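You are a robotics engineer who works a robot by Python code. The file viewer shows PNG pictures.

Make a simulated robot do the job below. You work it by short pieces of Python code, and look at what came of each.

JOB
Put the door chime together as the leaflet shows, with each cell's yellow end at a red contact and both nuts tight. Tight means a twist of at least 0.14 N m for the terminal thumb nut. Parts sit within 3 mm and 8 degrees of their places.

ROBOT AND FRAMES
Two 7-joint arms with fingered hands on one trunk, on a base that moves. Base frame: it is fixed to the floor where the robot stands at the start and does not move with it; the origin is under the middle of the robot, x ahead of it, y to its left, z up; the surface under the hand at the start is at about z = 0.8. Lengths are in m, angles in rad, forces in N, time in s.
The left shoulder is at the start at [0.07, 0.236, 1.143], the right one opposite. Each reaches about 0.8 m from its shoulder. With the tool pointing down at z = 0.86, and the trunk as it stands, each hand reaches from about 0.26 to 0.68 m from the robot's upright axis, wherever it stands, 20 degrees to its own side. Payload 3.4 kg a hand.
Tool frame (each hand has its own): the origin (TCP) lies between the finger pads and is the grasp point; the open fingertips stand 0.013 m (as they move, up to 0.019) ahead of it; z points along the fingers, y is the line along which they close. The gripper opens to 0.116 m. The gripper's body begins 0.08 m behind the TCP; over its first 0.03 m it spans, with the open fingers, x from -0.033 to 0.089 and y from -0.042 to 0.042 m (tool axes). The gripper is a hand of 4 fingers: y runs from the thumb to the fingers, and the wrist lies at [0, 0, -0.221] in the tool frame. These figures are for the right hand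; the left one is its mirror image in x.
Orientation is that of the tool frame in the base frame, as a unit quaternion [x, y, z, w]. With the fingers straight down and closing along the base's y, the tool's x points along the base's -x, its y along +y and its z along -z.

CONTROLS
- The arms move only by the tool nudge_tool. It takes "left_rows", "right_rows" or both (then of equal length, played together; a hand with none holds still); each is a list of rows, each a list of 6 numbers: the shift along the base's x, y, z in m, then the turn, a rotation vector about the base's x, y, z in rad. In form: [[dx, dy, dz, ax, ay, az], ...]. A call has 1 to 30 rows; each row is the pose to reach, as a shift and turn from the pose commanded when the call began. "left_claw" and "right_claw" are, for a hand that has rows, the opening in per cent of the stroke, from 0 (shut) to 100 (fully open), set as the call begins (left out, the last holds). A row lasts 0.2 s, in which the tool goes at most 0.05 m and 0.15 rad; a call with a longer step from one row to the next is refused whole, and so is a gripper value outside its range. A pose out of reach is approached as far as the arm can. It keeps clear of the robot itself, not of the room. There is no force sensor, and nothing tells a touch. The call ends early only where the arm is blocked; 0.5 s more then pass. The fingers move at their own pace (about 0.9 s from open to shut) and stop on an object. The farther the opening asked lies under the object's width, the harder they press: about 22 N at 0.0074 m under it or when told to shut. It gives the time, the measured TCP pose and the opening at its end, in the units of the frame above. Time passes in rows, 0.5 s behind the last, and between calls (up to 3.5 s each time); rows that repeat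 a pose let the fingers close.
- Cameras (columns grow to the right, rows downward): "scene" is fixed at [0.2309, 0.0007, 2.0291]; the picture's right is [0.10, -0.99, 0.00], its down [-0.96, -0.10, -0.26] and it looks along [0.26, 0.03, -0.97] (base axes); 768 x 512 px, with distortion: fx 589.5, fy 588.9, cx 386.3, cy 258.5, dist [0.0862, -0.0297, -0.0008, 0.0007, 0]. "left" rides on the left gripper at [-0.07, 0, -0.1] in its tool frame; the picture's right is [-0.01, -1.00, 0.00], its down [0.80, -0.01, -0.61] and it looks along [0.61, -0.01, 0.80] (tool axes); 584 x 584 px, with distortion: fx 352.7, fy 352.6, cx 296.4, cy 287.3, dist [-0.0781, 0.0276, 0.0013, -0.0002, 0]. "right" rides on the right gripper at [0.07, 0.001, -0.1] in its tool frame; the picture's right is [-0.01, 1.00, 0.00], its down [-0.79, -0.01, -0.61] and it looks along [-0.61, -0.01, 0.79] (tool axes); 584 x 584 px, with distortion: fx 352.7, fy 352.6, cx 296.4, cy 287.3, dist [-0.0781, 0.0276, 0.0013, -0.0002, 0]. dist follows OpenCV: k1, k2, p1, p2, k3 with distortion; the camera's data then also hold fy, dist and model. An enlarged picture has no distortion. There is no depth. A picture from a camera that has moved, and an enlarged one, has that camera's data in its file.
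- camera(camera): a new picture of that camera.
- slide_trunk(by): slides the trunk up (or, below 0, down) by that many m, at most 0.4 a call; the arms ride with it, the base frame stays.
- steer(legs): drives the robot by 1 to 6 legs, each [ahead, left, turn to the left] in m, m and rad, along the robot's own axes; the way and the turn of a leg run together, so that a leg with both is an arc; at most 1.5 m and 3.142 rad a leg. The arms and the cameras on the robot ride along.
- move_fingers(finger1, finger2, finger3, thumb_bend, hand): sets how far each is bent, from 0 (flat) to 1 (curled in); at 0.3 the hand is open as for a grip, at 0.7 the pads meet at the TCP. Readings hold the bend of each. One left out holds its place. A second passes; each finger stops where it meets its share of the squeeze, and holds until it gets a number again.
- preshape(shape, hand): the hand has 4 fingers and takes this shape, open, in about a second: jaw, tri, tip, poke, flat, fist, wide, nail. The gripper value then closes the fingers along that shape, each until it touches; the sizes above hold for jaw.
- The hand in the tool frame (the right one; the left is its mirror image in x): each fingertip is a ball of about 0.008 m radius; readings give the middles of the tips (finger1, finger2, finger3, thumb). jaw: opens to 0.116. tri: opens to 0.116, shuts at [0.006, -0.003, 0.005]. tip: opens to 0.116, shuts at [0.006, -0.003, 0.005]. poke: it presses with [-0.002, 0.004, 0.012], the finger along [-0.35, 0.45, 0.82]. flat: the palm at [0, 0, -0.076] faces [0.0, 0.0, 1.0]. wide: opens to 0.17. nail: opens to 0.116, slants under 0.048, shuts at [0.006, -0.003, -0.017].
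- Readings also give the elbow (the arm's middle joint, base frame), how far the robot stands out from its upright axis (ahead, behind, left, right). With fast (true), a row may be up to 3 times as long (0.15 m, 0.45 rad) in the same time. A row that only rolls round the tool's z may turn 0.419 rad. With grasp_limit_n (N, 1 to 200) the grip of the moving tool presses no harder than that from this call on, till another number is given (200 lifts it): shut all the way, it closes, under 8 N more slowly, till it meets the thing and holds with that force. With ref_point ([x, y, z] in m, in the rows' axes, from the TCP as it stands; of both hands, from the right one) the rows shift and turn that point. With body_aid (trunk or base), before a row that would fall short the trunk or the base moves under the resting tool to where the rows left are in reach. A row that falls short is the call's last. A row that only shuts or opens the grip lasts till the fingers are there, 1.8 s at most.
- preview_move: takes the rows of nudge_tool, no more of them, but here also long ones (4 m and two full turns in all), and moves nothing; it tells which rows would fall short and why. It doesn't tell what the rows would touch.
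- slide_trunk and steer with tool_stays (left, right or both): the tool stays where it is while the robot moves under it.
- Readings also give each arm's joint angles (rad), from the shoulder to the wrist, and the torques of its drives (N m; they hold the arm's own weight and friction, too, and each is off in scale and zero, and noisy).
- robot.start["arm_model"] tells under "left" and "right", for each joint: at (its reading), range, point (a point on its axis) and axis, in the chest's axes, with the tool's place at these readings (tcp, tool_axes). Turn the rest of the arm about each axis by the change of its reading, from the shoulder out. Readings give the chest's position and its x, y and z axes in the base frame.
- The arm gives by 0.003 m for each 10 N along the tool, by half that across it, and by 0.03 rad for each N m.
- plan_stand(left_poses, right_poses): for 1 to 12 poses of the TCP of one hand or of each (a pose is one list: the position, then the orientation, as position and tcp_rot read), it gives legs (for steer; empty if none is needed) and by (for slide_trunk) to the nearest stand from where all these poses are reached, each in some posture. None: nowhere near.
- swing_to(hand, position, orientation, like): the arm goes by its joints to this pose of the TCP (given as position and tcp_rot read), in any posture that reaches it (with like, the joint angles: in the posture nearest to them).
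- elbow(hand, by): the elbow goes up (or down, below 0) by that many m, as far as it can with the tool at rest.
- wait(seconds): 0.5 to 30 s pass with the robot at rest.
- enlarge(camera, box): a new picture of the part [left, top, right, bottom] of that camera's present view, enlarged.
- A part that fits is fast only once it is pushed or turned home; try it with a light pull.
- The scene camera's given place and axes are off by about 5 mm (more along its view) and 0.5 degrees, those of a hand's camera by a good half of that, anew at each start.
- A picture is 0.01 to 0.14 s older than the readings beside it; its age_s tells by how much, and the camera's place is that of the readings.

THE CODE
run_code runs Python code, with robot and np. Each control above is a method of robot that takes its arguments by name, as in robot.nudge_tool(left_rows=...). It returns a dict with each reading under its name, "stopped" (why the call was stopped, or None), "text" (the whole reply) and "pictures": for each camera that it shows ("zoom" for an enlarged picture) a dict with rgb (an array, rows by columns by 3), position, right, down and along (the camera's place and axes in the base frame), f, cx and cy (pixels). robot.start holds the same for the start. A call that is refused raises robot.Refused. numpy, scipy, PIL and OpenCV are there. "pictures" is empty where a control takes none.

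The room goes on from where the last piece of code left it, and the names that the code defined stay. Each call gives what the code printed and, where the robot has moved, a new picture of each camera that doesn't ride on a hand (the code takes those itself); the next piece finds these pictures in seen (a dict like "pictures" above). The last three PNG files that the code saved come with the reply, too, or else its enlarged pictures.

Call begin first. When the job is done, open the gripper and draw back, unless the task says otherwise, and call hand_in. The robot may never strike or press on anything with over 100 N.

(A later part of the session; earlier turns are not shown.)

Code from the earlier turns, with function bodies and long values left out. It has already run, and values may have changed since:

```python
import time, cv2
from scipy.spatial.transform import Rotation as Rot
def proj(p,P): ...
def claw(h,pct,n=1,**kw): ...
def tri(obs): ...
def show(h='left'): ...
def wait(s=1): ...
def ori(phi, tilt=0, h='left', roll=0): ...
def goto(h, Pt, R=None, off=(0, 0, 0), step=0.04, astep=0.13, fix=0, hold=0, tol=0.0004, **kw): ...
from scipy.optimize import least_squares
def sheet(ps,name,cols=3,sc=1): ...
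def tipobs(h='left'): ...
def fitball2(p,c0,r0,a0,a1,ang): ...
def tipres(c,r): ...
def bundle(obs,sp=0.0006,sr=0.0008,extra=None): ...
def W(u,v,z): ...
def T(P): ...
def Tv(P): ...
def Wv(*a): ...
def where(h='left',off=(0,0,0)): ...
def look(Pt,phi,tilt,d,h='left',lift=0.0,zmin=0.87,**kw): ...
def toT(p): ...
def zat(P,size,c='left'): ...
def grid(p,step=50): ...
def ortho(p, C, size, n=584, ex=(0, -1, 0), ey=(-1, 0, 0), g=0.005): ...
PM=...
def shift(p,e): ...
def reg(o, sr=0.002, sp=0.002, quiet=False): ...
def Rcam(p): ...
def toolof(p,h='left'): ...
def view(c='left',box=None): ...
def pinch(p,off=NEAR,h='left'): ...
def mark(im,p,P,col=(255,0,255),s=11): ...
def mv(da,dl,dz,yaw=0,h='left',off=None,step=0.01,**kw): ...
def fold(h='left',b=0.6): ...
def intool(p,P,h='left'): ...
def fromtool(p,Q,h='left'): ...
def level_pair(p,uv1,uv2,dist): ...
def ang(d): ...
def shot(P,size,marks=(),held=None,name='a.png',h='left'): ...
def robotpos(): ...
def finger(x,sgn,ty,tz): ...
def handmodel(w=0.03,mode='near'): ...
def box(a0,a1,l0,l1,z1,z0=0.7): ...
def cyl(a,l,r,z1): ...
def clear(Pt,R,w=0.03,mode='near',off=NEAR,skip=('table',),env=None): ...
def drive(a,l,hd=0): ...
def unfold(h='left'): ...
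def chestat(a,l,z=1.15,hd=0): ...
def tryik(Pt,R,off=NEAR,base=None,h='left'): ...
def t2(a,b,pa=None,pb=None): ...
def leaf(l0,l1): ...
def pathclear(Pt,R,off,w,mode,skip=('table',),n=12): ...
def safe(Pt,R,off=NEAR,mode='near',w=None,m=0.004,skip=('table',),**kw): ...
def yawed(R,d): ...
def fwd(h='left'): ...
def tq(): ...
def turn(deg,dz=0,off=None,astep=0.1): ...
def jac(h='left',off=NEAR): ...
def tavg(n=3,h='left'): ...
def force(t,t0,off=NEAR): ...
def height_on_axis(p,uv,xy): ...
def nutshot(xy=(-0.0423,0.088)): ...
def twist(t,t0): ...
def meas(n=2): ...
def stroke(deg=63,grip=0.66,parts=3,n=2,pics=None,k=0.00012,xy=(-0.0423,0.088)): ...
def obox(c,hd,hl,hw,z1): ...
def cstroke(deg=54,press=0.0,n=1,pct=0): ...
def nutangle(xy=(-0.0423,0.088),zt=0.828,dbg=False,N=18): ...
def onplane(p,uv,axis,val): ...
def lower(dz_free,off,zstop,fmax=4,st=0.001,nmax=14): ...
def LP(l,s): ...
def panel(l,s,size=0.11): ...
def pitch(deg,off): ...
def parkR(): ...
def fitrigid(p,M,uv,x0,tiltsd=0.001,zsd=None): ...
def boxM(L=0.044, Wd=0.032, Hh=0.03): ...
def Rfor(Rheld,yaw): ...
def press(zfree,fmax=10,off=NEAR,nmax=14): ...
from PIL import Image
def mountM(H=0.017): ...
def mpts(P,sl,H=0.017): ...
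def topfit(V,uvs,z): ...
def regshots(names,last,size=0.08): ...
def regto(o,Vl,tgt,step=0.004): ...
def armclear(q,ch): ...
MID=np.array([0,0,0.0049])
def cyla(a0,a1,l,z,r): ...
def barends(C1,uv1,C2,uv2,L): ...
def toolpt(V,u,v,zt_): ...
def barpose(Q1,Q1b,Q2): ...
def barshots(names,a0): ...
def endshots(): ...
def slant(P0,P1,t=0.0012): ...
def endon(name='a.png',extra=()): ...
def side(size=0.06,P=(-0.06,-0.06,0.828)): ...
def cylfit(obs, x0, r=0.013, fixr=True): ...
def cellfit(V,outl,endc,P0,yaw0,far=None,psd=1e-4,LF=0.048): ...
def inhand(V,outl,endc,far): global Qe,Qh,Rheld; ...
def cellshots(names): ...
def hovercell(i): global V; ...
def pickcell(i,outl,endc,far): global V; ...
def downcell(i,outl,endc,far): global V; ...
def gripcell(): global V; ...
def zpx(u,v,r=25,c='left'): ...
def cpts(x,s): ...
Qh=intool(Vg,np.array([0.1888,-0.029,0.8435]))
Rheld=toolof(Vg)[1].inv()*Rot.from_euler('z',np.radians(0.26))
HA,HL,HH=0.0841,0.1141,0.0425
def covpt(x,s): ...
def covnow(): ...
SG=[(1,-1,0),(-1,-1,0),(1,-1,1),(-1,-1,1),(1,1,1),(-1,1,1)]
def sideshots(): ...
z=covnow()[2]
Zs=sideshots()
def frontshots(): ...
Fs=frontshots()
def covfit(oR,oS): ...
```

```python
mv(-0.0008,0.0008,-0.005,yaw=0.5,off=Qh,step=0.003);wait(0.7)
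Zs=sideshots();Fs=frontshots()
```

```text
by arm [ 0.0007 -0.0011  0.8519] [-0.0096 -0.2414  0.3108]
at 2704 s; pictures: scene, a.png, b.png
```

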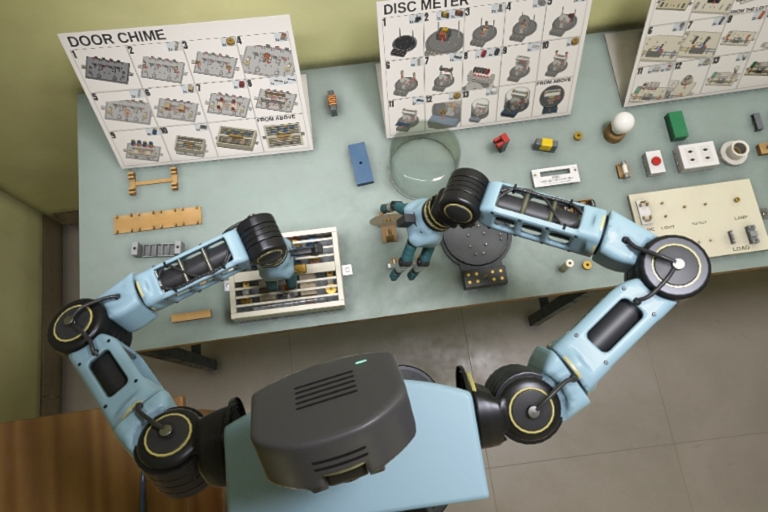

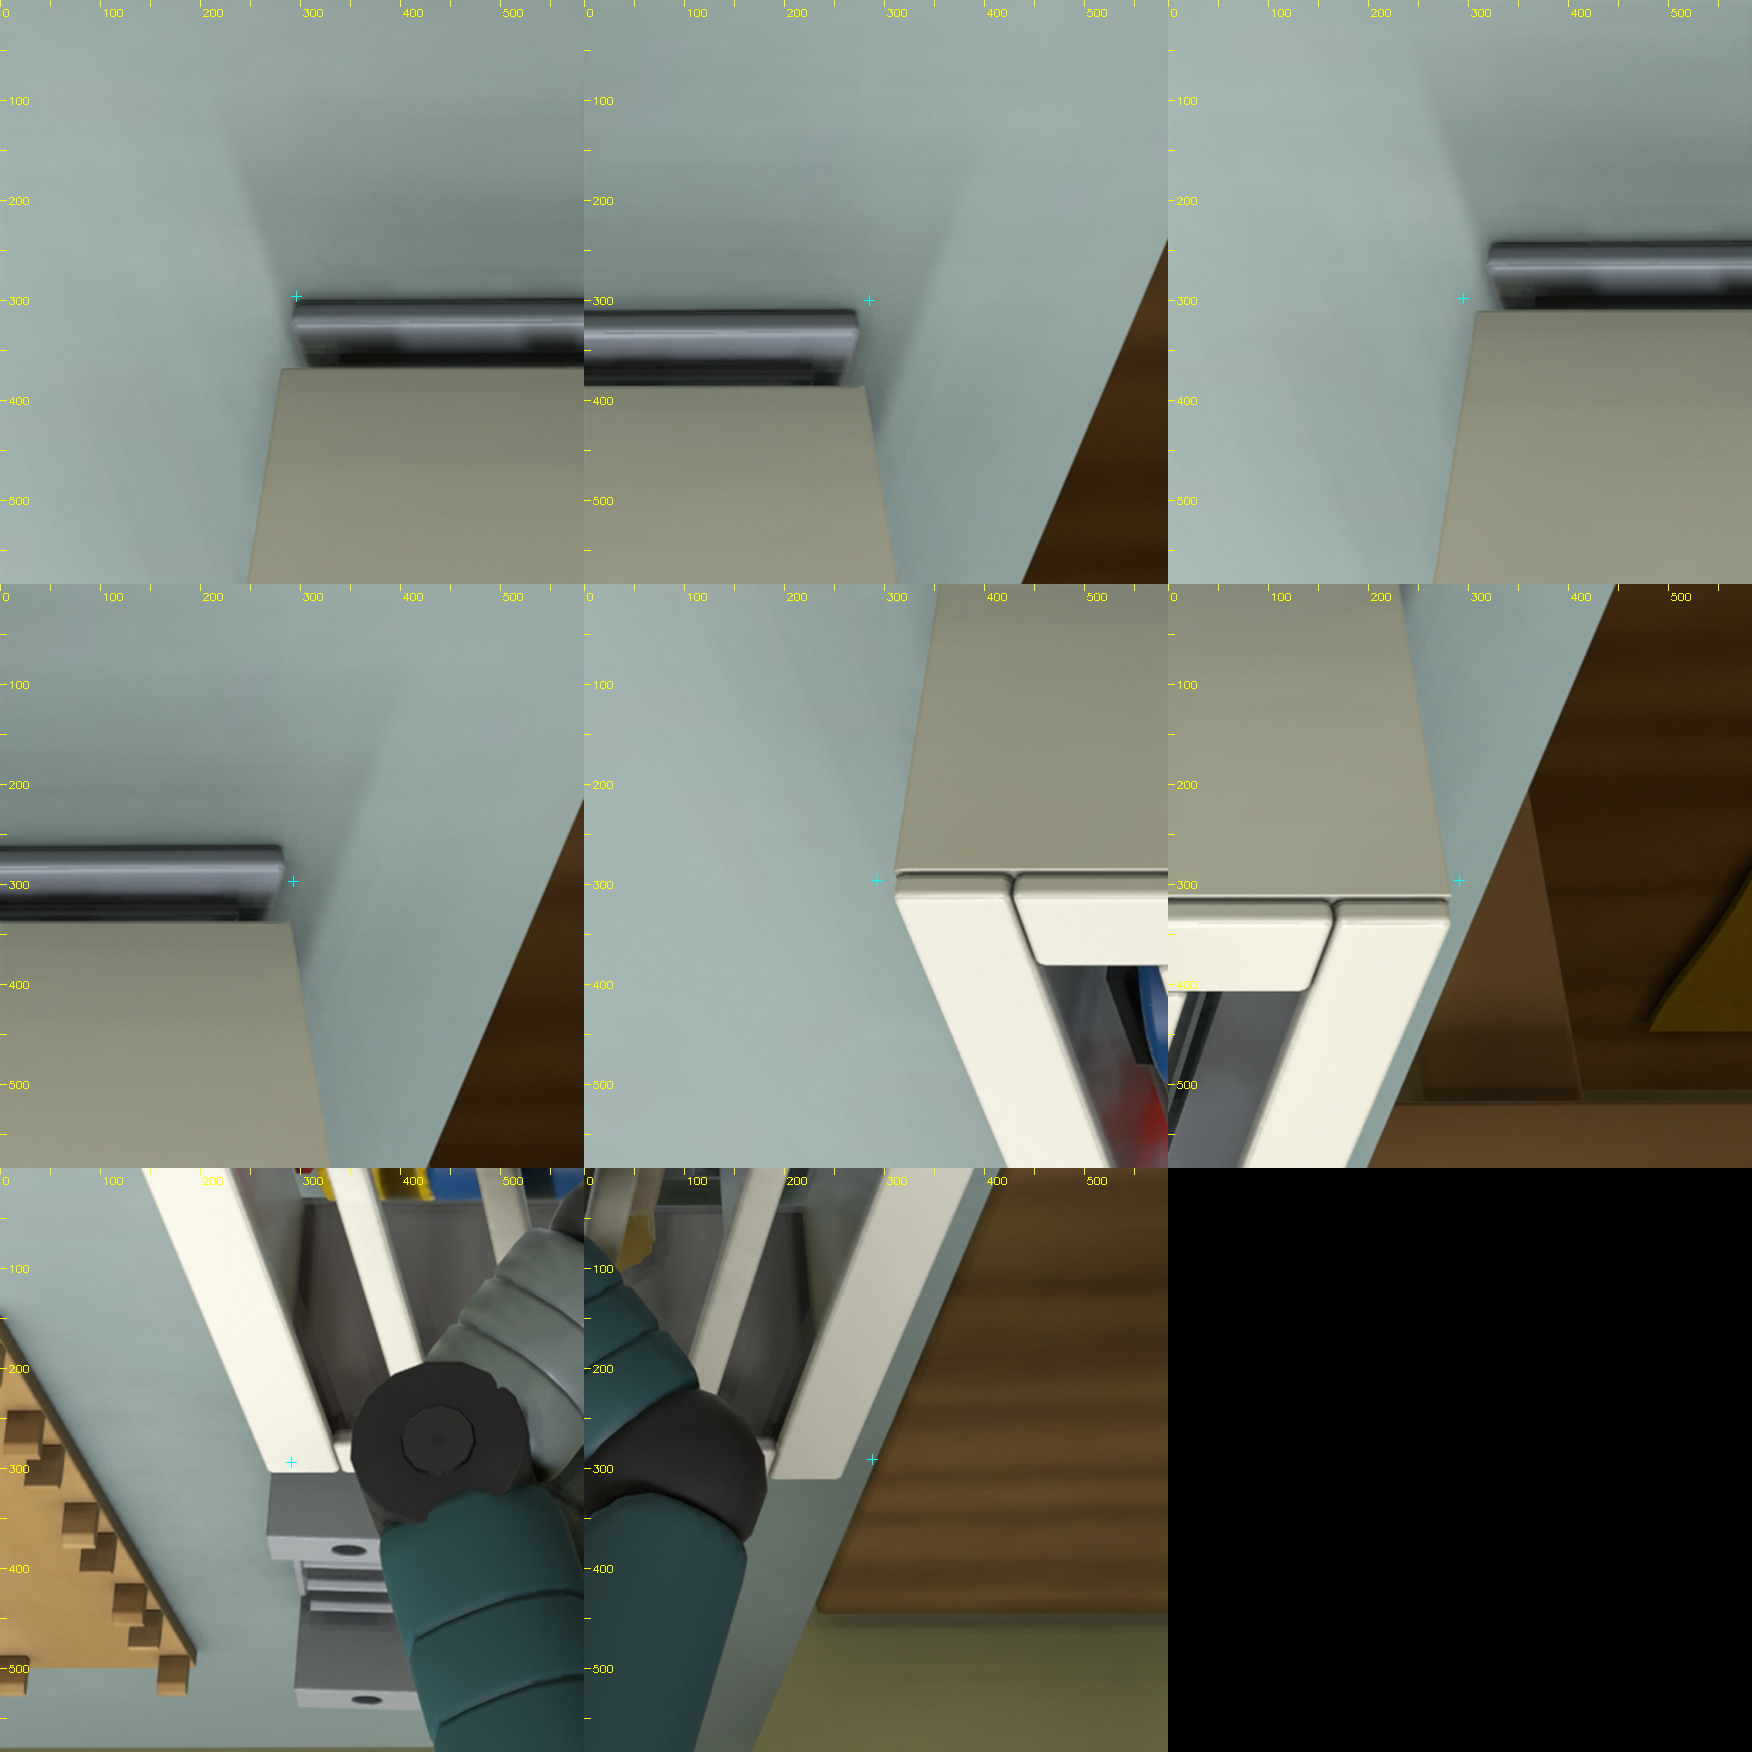

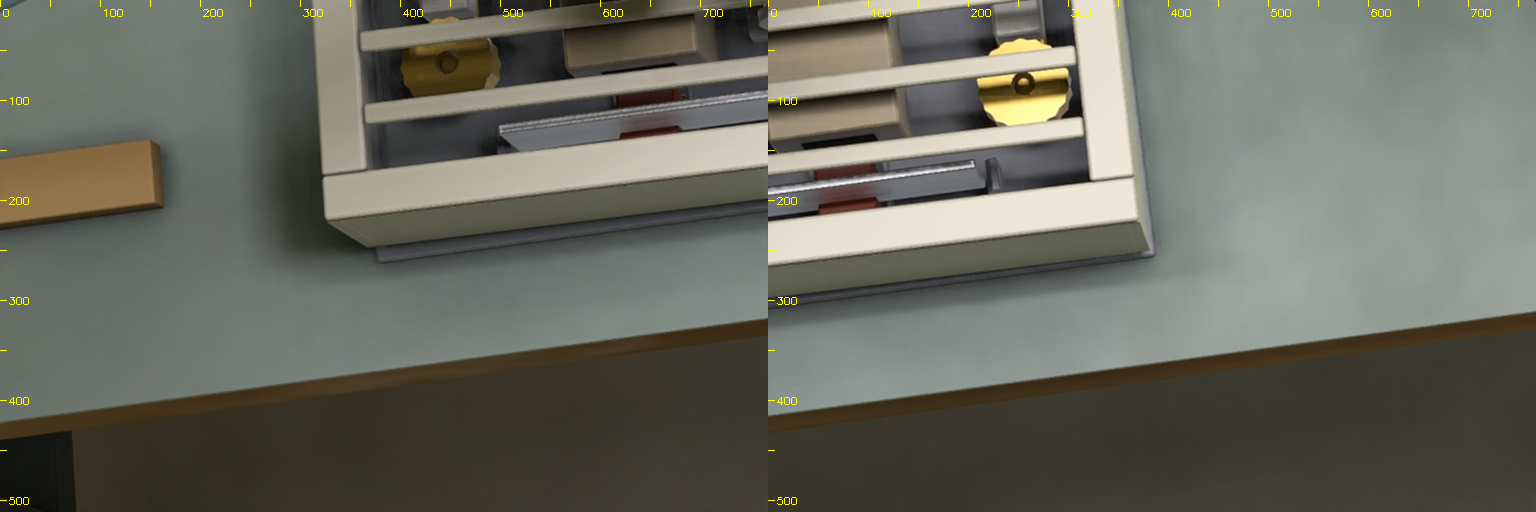

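```python
x=covfit([(Zs[0],292,321,'RR'),(Zs[1],276,331,'FR'),(Zs[0],281,368,SG[0]),(Zs[1],282,386,SG[1]),(Zs[4],311,313,SG[2]),(Zs[5],283,341,SG[3]),(Zs[6],267,304,SG[4]),(Zs[7],258,311,SG[5])],
 [(Fs[0],379,261,'FL'),(Fs[0],371,247,(-1,1,0)),(Fs[0],326,220,(-1,1,1)),(Fs[1],386,254,'FR'),(Fs[1],380,250,(-1,-1,0)),(Fs[1],370,218,(-1,-1,1))])
assert np.abs(x[:2]).max()<0.003 and abs(x[5])<0.02
mv(-x[0],-x[1],0,yaw=-np.degrees(x[5])*1.2,off=Qh,step=0.003);wait(0.5);xx=covnow();print(xx[:3],np.degrees(xx[3:]))
F=lower(-0.0002,Qh,0.838,fmax=4,st=0.001,nmax=12);wait(0.5)
Zs=sideshots();Fs=frontshots();show()
```

```text
cover [ 0.0011 -0.0001  0.8514] [ 0.1127 -0.125  -0.5493] sd [0.0002 0.0003 0.0004 0.0034 0.0025 0.002 ]
[ 0.9  0.1 -0.5 -0.1  0.3  1.6 -0.5  2.2 -2.2 -1.2  1.9 -1.9 -0.  -0.6 -0.  -0.4  0.5 -0.6 -0.7  0.4  0.5  0.3  0.  -0.4  0.2 -0.2 -0.7  0.5  0.1  0.3 -0.5
  0.4  0.4 -1.5  0.  -0.8 -0.5  0.1 -0.   0.4 -0.   0.3 -0.9 -0.2 -0.2  0.3]
[-0.0007 -0.0008  0.8521] [-0.0299 -0.0756  1.319 ]
0.8521 F [0.  0.1 0.3] | 0.8504 F [ 0.   0.  -0.1] | 0.8483 F [0.1 0.  0.2] | 0.8486 F [-0.2 -0.1  0.2] | 0.8458 F [0.6 0.2 1.5] | 0.8454 F [1.1 0.4 2. ] | 0.8452 F [ 1.3 -0.   2.8] | 0.8451 F [ 0.9 -0.5  5.2] | 
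by arm [-0.0013  0.0005  0.8451] [ 0.0441 -0.1576  0.9582]
jaw 0.0149 [0.66, 0.66, 0.67, 0.65] [[-0.0188, 0.0137, 0.0036], [0.0194, 0.0136, 0.0038], [0.019, -0.0143, 0.0036], [-0.0191, -0.0143, 0.0031]]
at 2719 s; pictures: scene, a.png, b.png
```

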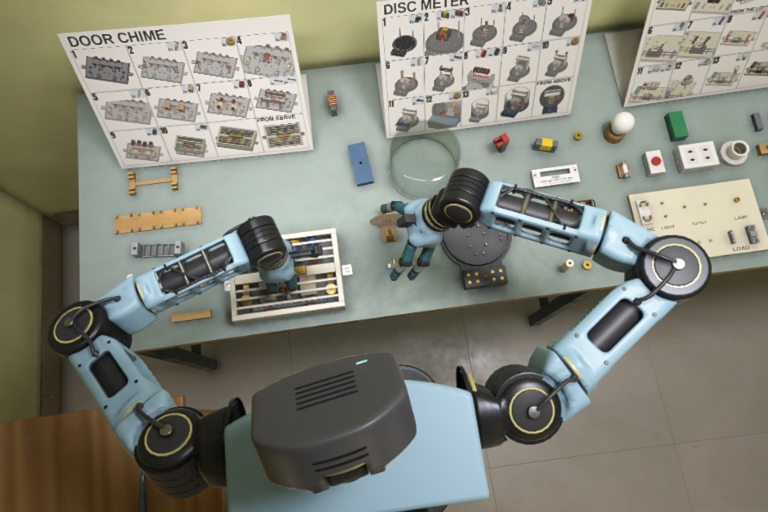

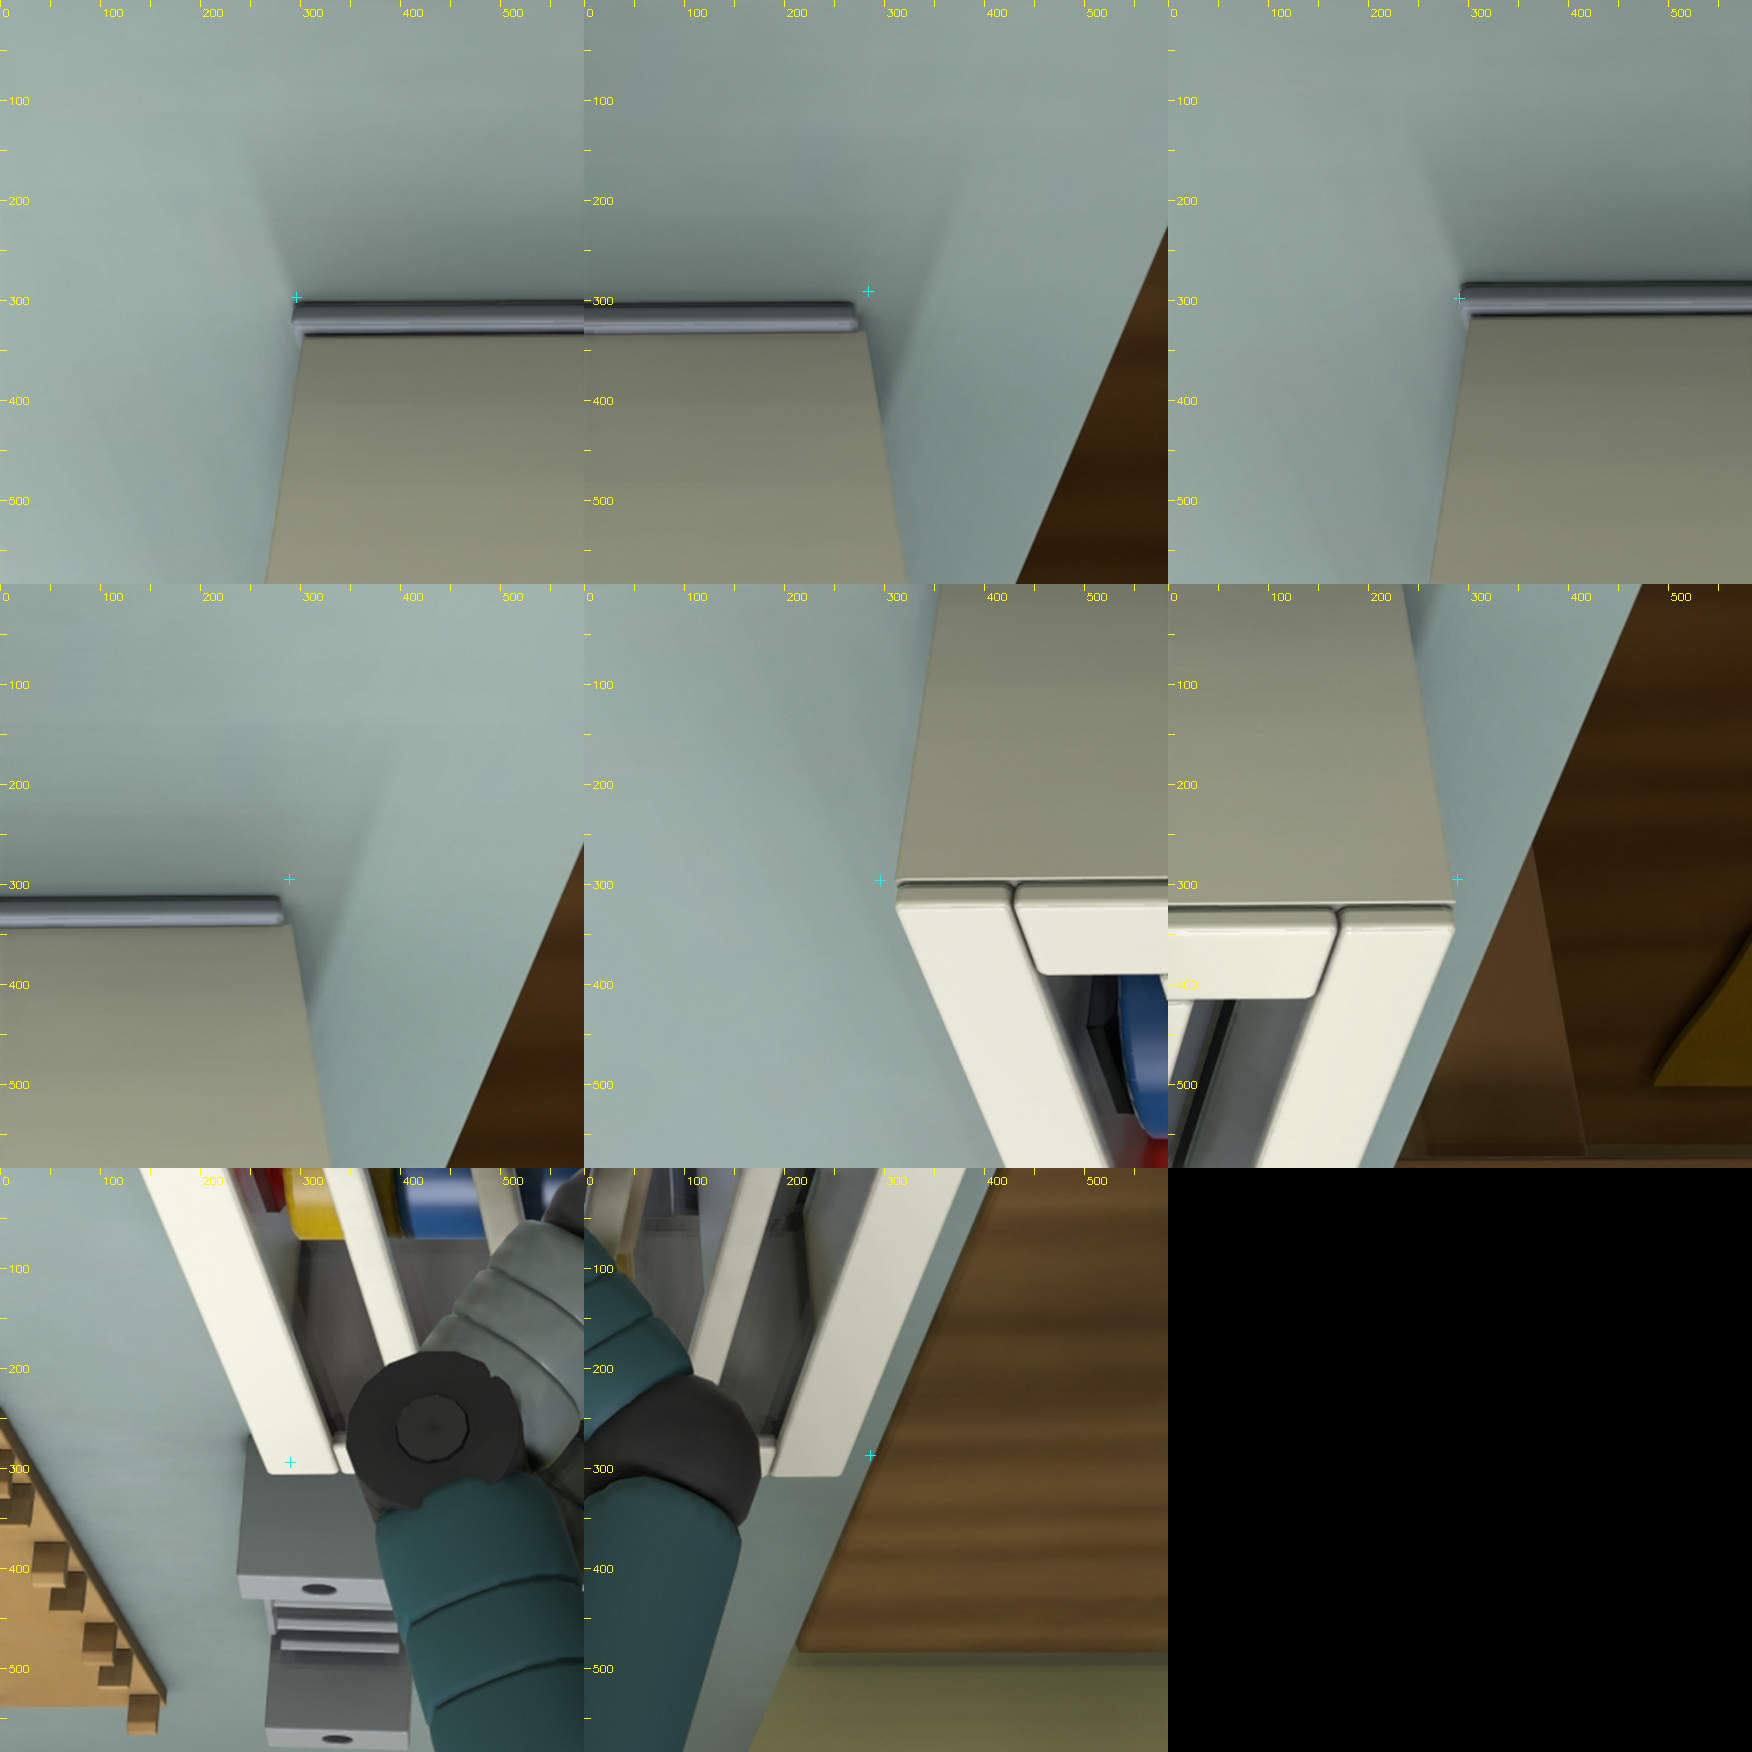

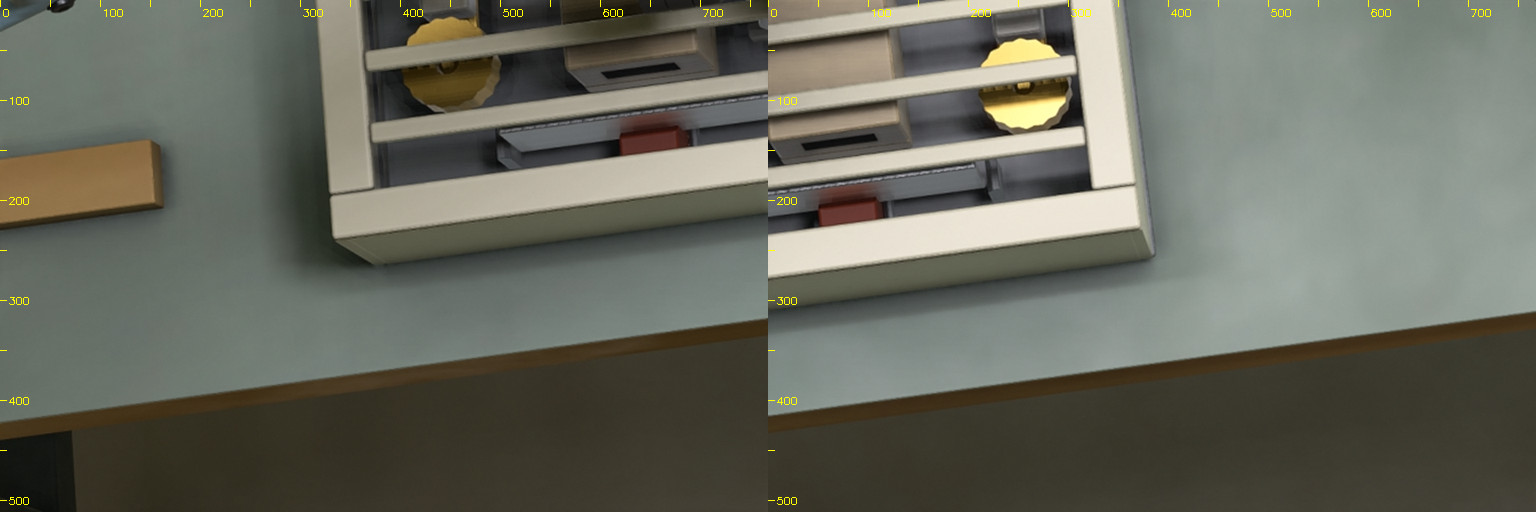

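```python
x=covfit([(Zs[0],292,322,'RR'),(Zs[1],276,323,'FR'),(Zs[0],303,337,SG[0]),(Zs[1],282,331,SG[1]),(Zs[4],311,323,SG[2]),(Zs[5],287,347,SG[3]),(Zs[6],267,306,SG[4]),(Zs[7],259,308,SG[5])],
 [(Fs[0],379,261,'FL'),(Fs[0],378,264,(-1,1,0)),(Fs[0],333,237,(-1,1,1)),(Fs[1],386,254,'FR'),(Fs[1],383,258,(-1,-1,0)),(Fs[1],372,226,(-1,-1,1))])
mv(0,0,0.0022,off=Qh);wait(0.3)
mv(-x[0]*0.8,-x[1]*0.8,0,off=Qh);wait(0.3)
F=lower(-0.0001,Qh,0.838,fmax=9,st=0.001,nmax=9);wait(0.5)
Zs=sideshots();Fs=frontshots();show()
```

```text
cover [-0.001   0.001   0.8454] [ 0.0107 -0.1233  0.0886] sd [0.0002 0.0003 0.0004 0.0034 0.0025 0.002 ]
[ 0.9  0.4 -0.5 -0.1 -0.1  1.6 -0.2  2.1 -1.8 -1.3  1.7 -2.   0.1 -0.7 -0.1 -0.2  0.6 -0.8 -0.7  0.3  0.6  0.7  0.4 -0.1 -0.3 -0.5 -0.6  0.5  0.1  0.2  0.3
 -0.1  0.1 -1.5 -0.1 -0.8 -0.6  0.2 -0.1  0.3 -0.   0.3 -1.1 -0.2 -0.3  0.5]
Traceback (most recent call last):
  File "code295", line 3, in <module>
    mv(0,0,0.0022,off=Qh);wait(0.3)
                          ~~~~^^^^^
  File "code10", line 1, in wait
    def wait(s=1): return upd(robot.wait(seconds=s))
                              ~~~~~~~~~~^^^^^^^^^^^
Refused: 0.3 is not a number from 0.5 to 30
at 2719 s; pictures: scene
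```

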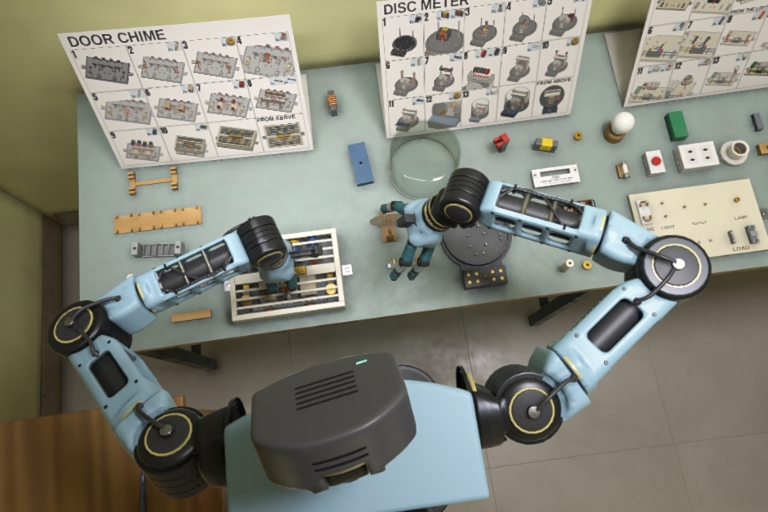

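```python
mv(0.001,-0.0009,0,off=Qh);wait(0.5)
F=lower(-0.0001,Qh,0.838,fmax=9,st=0.001,nmax=9);wait(0.5)
Zs=sideshots();Fs=frontshots();show()
```

```text
0.8467 F [ 0.1  0.3 -0.2] | 0.8465 F [0.4 0.6 2.1] | 0.8465 F [-1.7  1.7  5. ] | 0.8464 F [0.  1.5 6.9] | 0.8464 F [-0.   1.5  7.1] | 0.8463 F [0.1 1.8 9.2] | 
by arm [0.0001 0.0002 0.8463] [-0.0018 -0.2224  1.2454]
jaw 0.0149 [0.66, 0.66, 0.67, 0.65] [[-0.019, 0.0141, 0.0035], [0.0194, 0.0136, 0.0038], [0.019, -0.0143, 0.0036], [-0.0191, -0.0143, 0.0031]]
at 2731 s; pictures: scene, a.png, b.png
```

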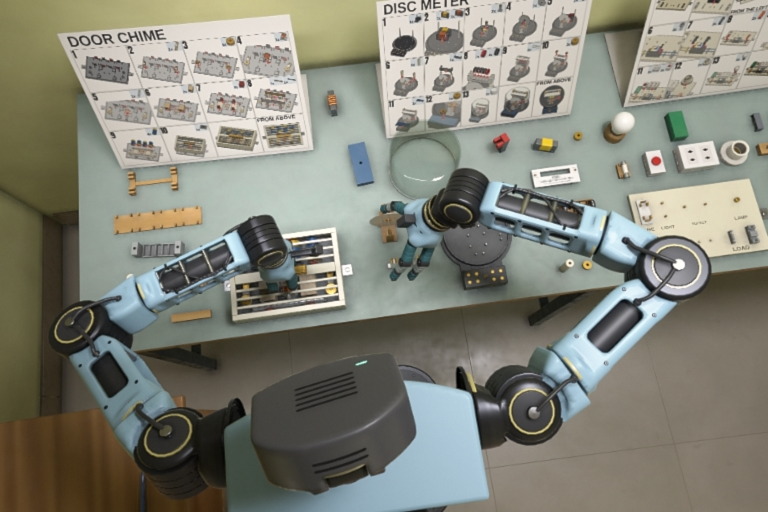

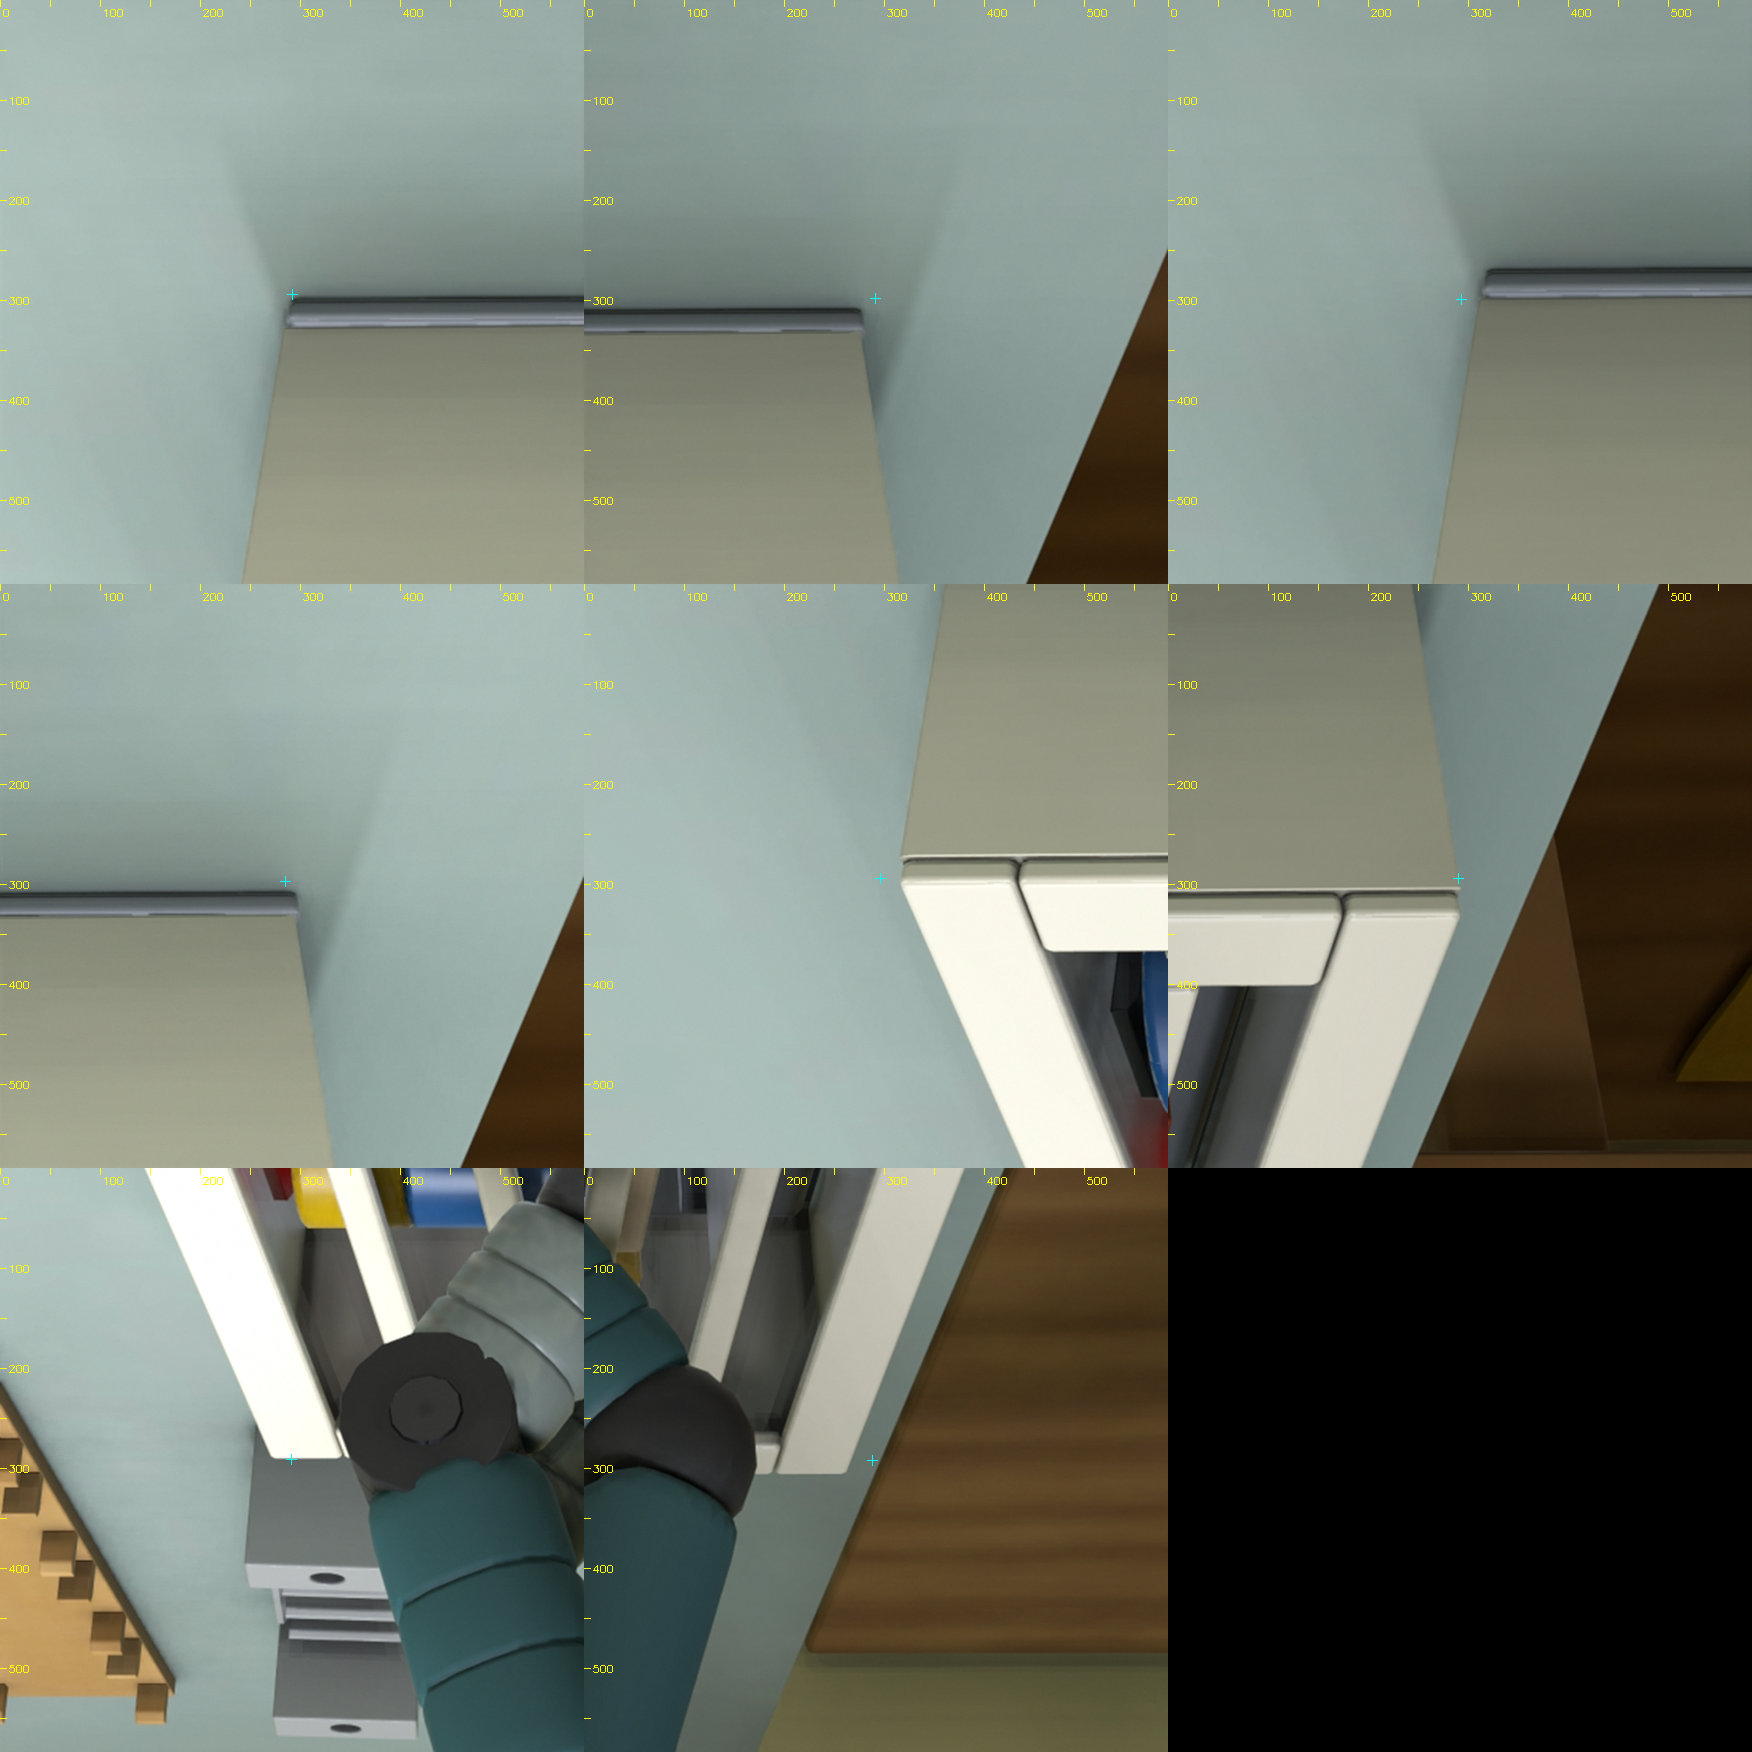

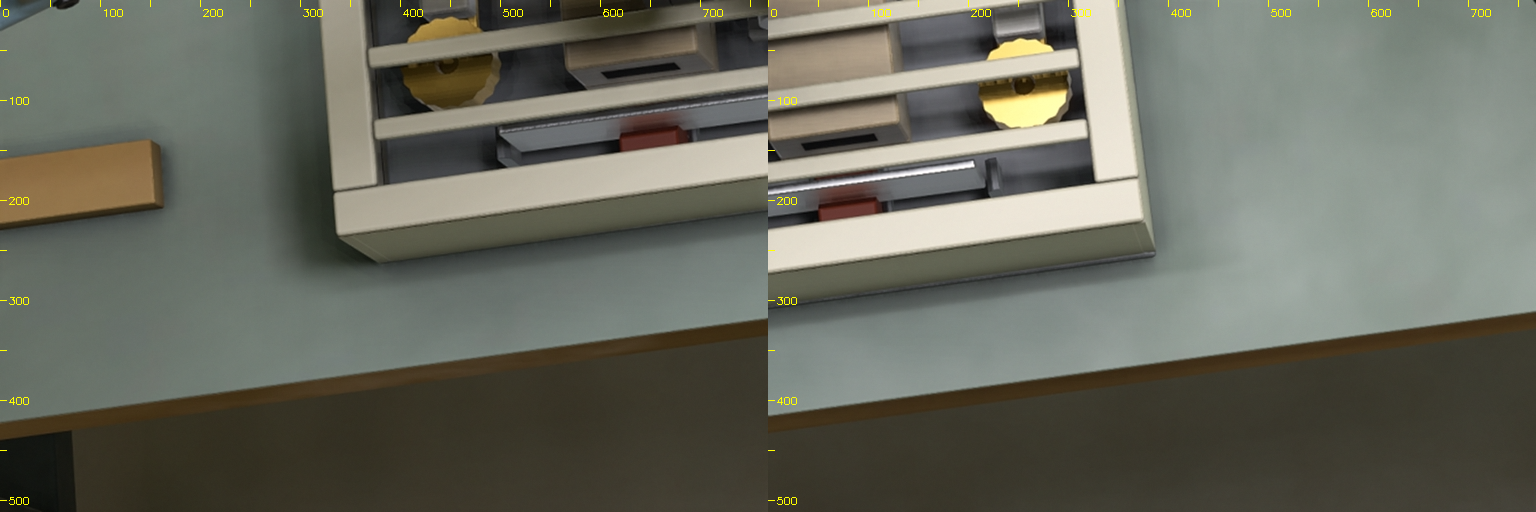

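```python
mv(0,0,0.0035,off=Qh);wait(0.5)
claw('left',30,5);wait(0.5);show()
V=shot((0,0.0,0.855),0.12)
```

```text
jaw 0.0352 [0.58, 0.58, 0.58, 0.58] [[-0.0196, 0.0259, 0.0046], [0.0186, 0.0249, 0.0037], [0.0191, -0.0255, 0.0055], [-0.0188, -0.0261, 0.0049]]
at 2734 s; pictures: scene, a.png
```

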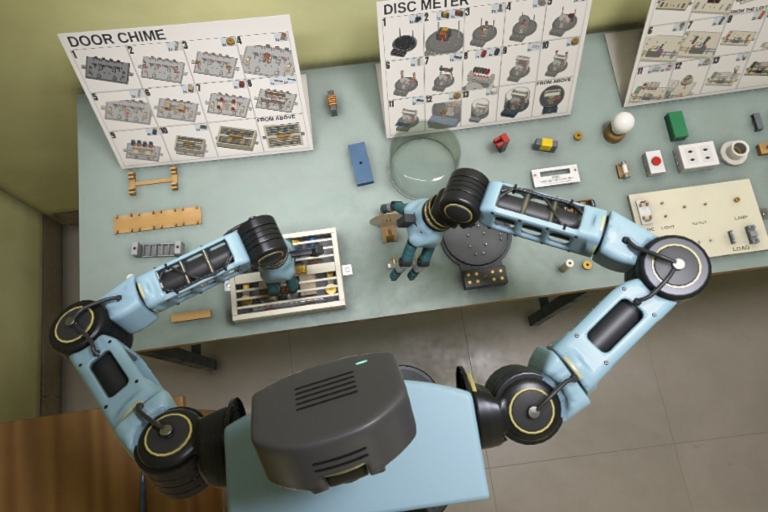

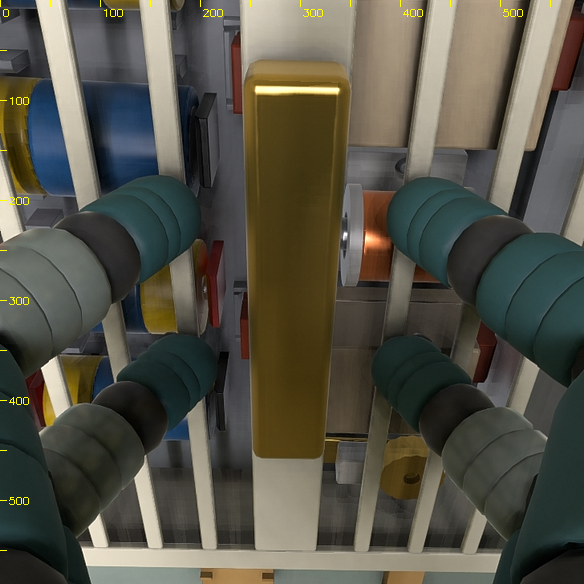

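```python
mv(0,0,0.03,off=MID,step=0.005)
mv(0,0,0.08,off=MID,step=0.02,left_claw=100)
Zs=[shot(PM[n],0.05,name=None,h='right') for n in ('RR','FR')]
r=goto('right',(0.0,-0.3,1.04),ori(55,12,'right'))
p,_=robotpos()
r=goto('right',(p[0]+0.38,p[1]-0.38,1.07),ori(0,0,'right'));where('right')
goto('left',(0.0,0.0,0.99),ori(45,0),off=MID,step=0.03)
goto('left',(-0.02,0.0,0.99),ori(0,-8),off=MID,step=0.03);wait(0.5);where('left',MID)
V1=view();V2=shot((-0.02,0,0.82),0.26,name=None)
sheet([Zs[0]['im'],Zs[1]['im'],V1['rgb'],V2['im']],'a.png',2)
```

```text
robot at [-0.3871 -0.119 ] heading 0.0 chest z 1.1756 [0.466, 0.263, 0.468, 0.539]
right pt [-0.0055 -0.5022  1.0696] phi 0.2 tilt 0.0 roll -0.6 q [2.089, 1.475, -1.738, 1.998, 1.754, -1.868, -1.031] w 0.1157
left pt [-0.0195  0.0016  0.9902] phi -0.1 tilt -8.1 roll -0.3 q [1.44, 0.737, -1.297, 2.047, 1.703, -1.819, -0.243] w 0.1148
at 2746 s; pictures: scene, a.png
```

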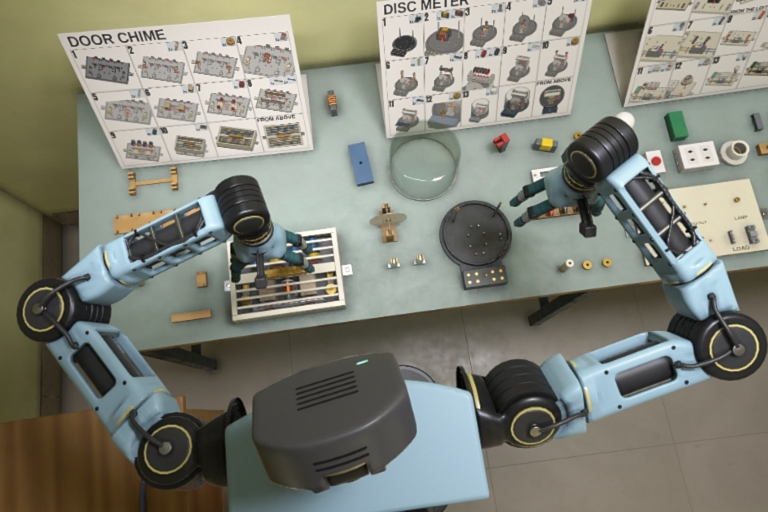

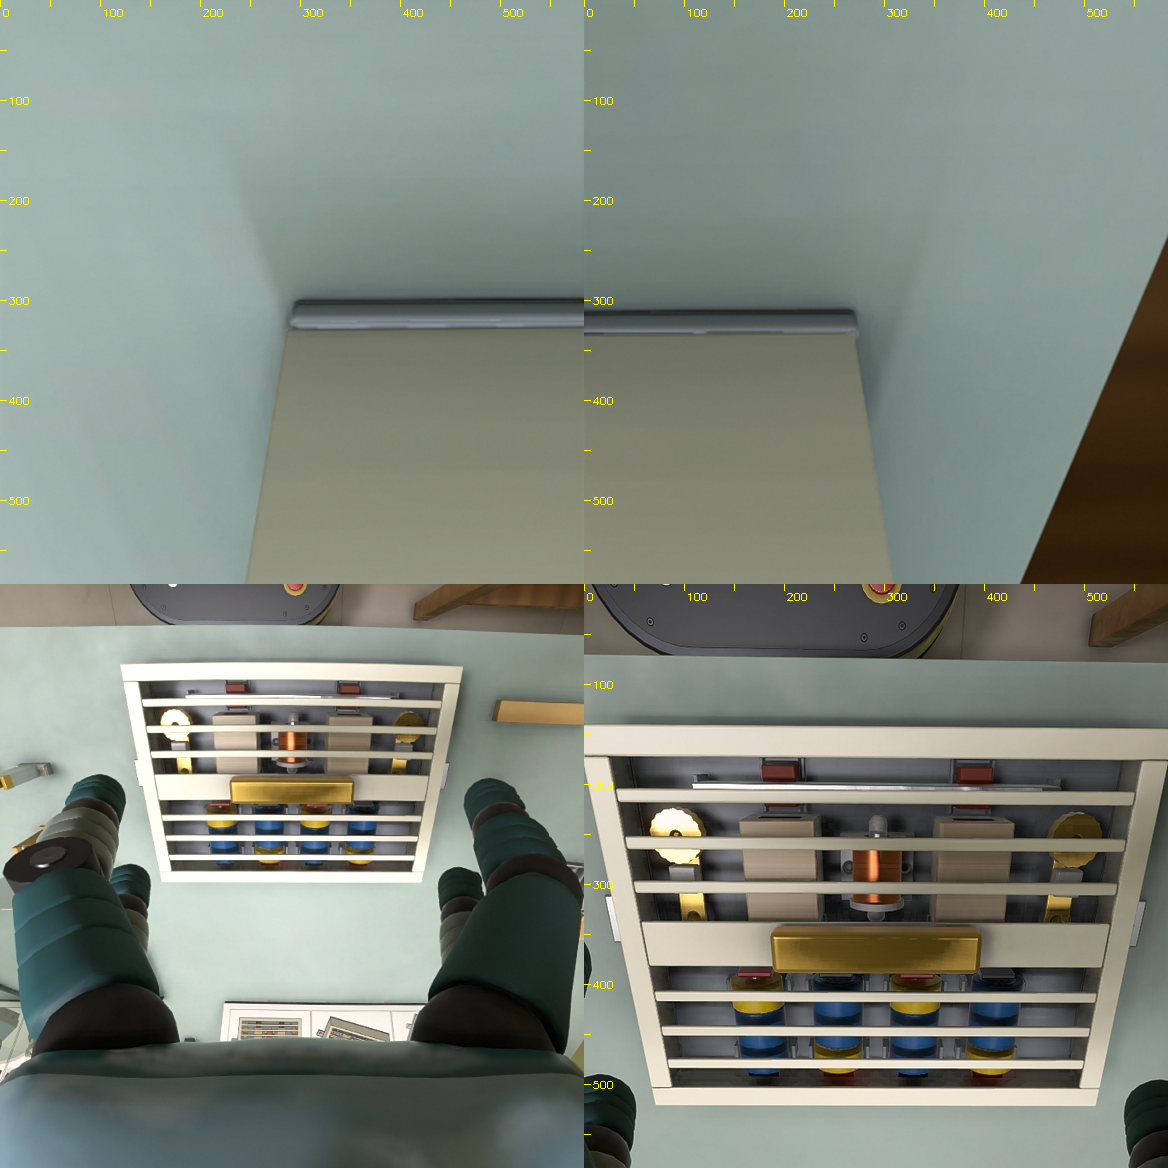

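```python
Zp=shot((-0.0283,0,0.828),0.08,marks=[(-0.0283+s*0.024,0,0.8285) for s in (-1,1)],name=None)
goto('left',(-0.02,0.15,1.0),ori(-30,0),off=MID,step=0.03)
goto('left',(-0.01,0.19,0.99),ori(-70,5),off=MID,step=0.03);wait(0.5);where('left',MID)
Zl=[shot(PM[n],0.06,name=None) for n in ('FL','RL')]
sheet([Zp['im']]+[z['im'] for z in Zl],'a.png',3)
goto('left',(-0.03,0.22,1.05),ori(0,0),off=MID,step=0.03);where('left',MID)
drive(-0.55,-0.15,0)
s0=robot.start['pictures']['scene']['rgb'];s1=robot.camera(camera='scene')['pictures']['scene']['rgb']
Image.fromarray(np.vstack([cv2.resize(s[:380],None,fx=2,fy=2,interpolation=cv2.INTER_CUBIC) for s in (s0,s1)])).save('b.png')
r=robot.enlarge(camera='scene',box=[205,210,375,335]);Image.fromarray(r['pictures']['zoom']['rgb']).save('c.png')
```

```text
left pt [-0.0114  0.1909  0.9906] phi -69.8 tilt 4.8 roll -0.2 q [1.333, 1.478, -1.171, 2.199, 1.686, -1.639, -2.059] w 0.1148
left pt [-0.0306  0.2203  1.0493] phi -0.3 tilt 0.0 roll 0.0 q [1.401, 1.494, -1.049, 2.176, 1.766, -1.868, -0.862] w 0.1148
robot at [-0.3871 -0.119 ] heading 0.0 chest z 1.1757 [0.432, 0.263, 0.573, 0.569]
robot at [-0.5526 -0.1546] heading -0.6 chest z 1.1751 [0.431, 0.263, 0.573, 0.57]
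at 2754 s; pictures: scene, a.png, b.png, c.png
```

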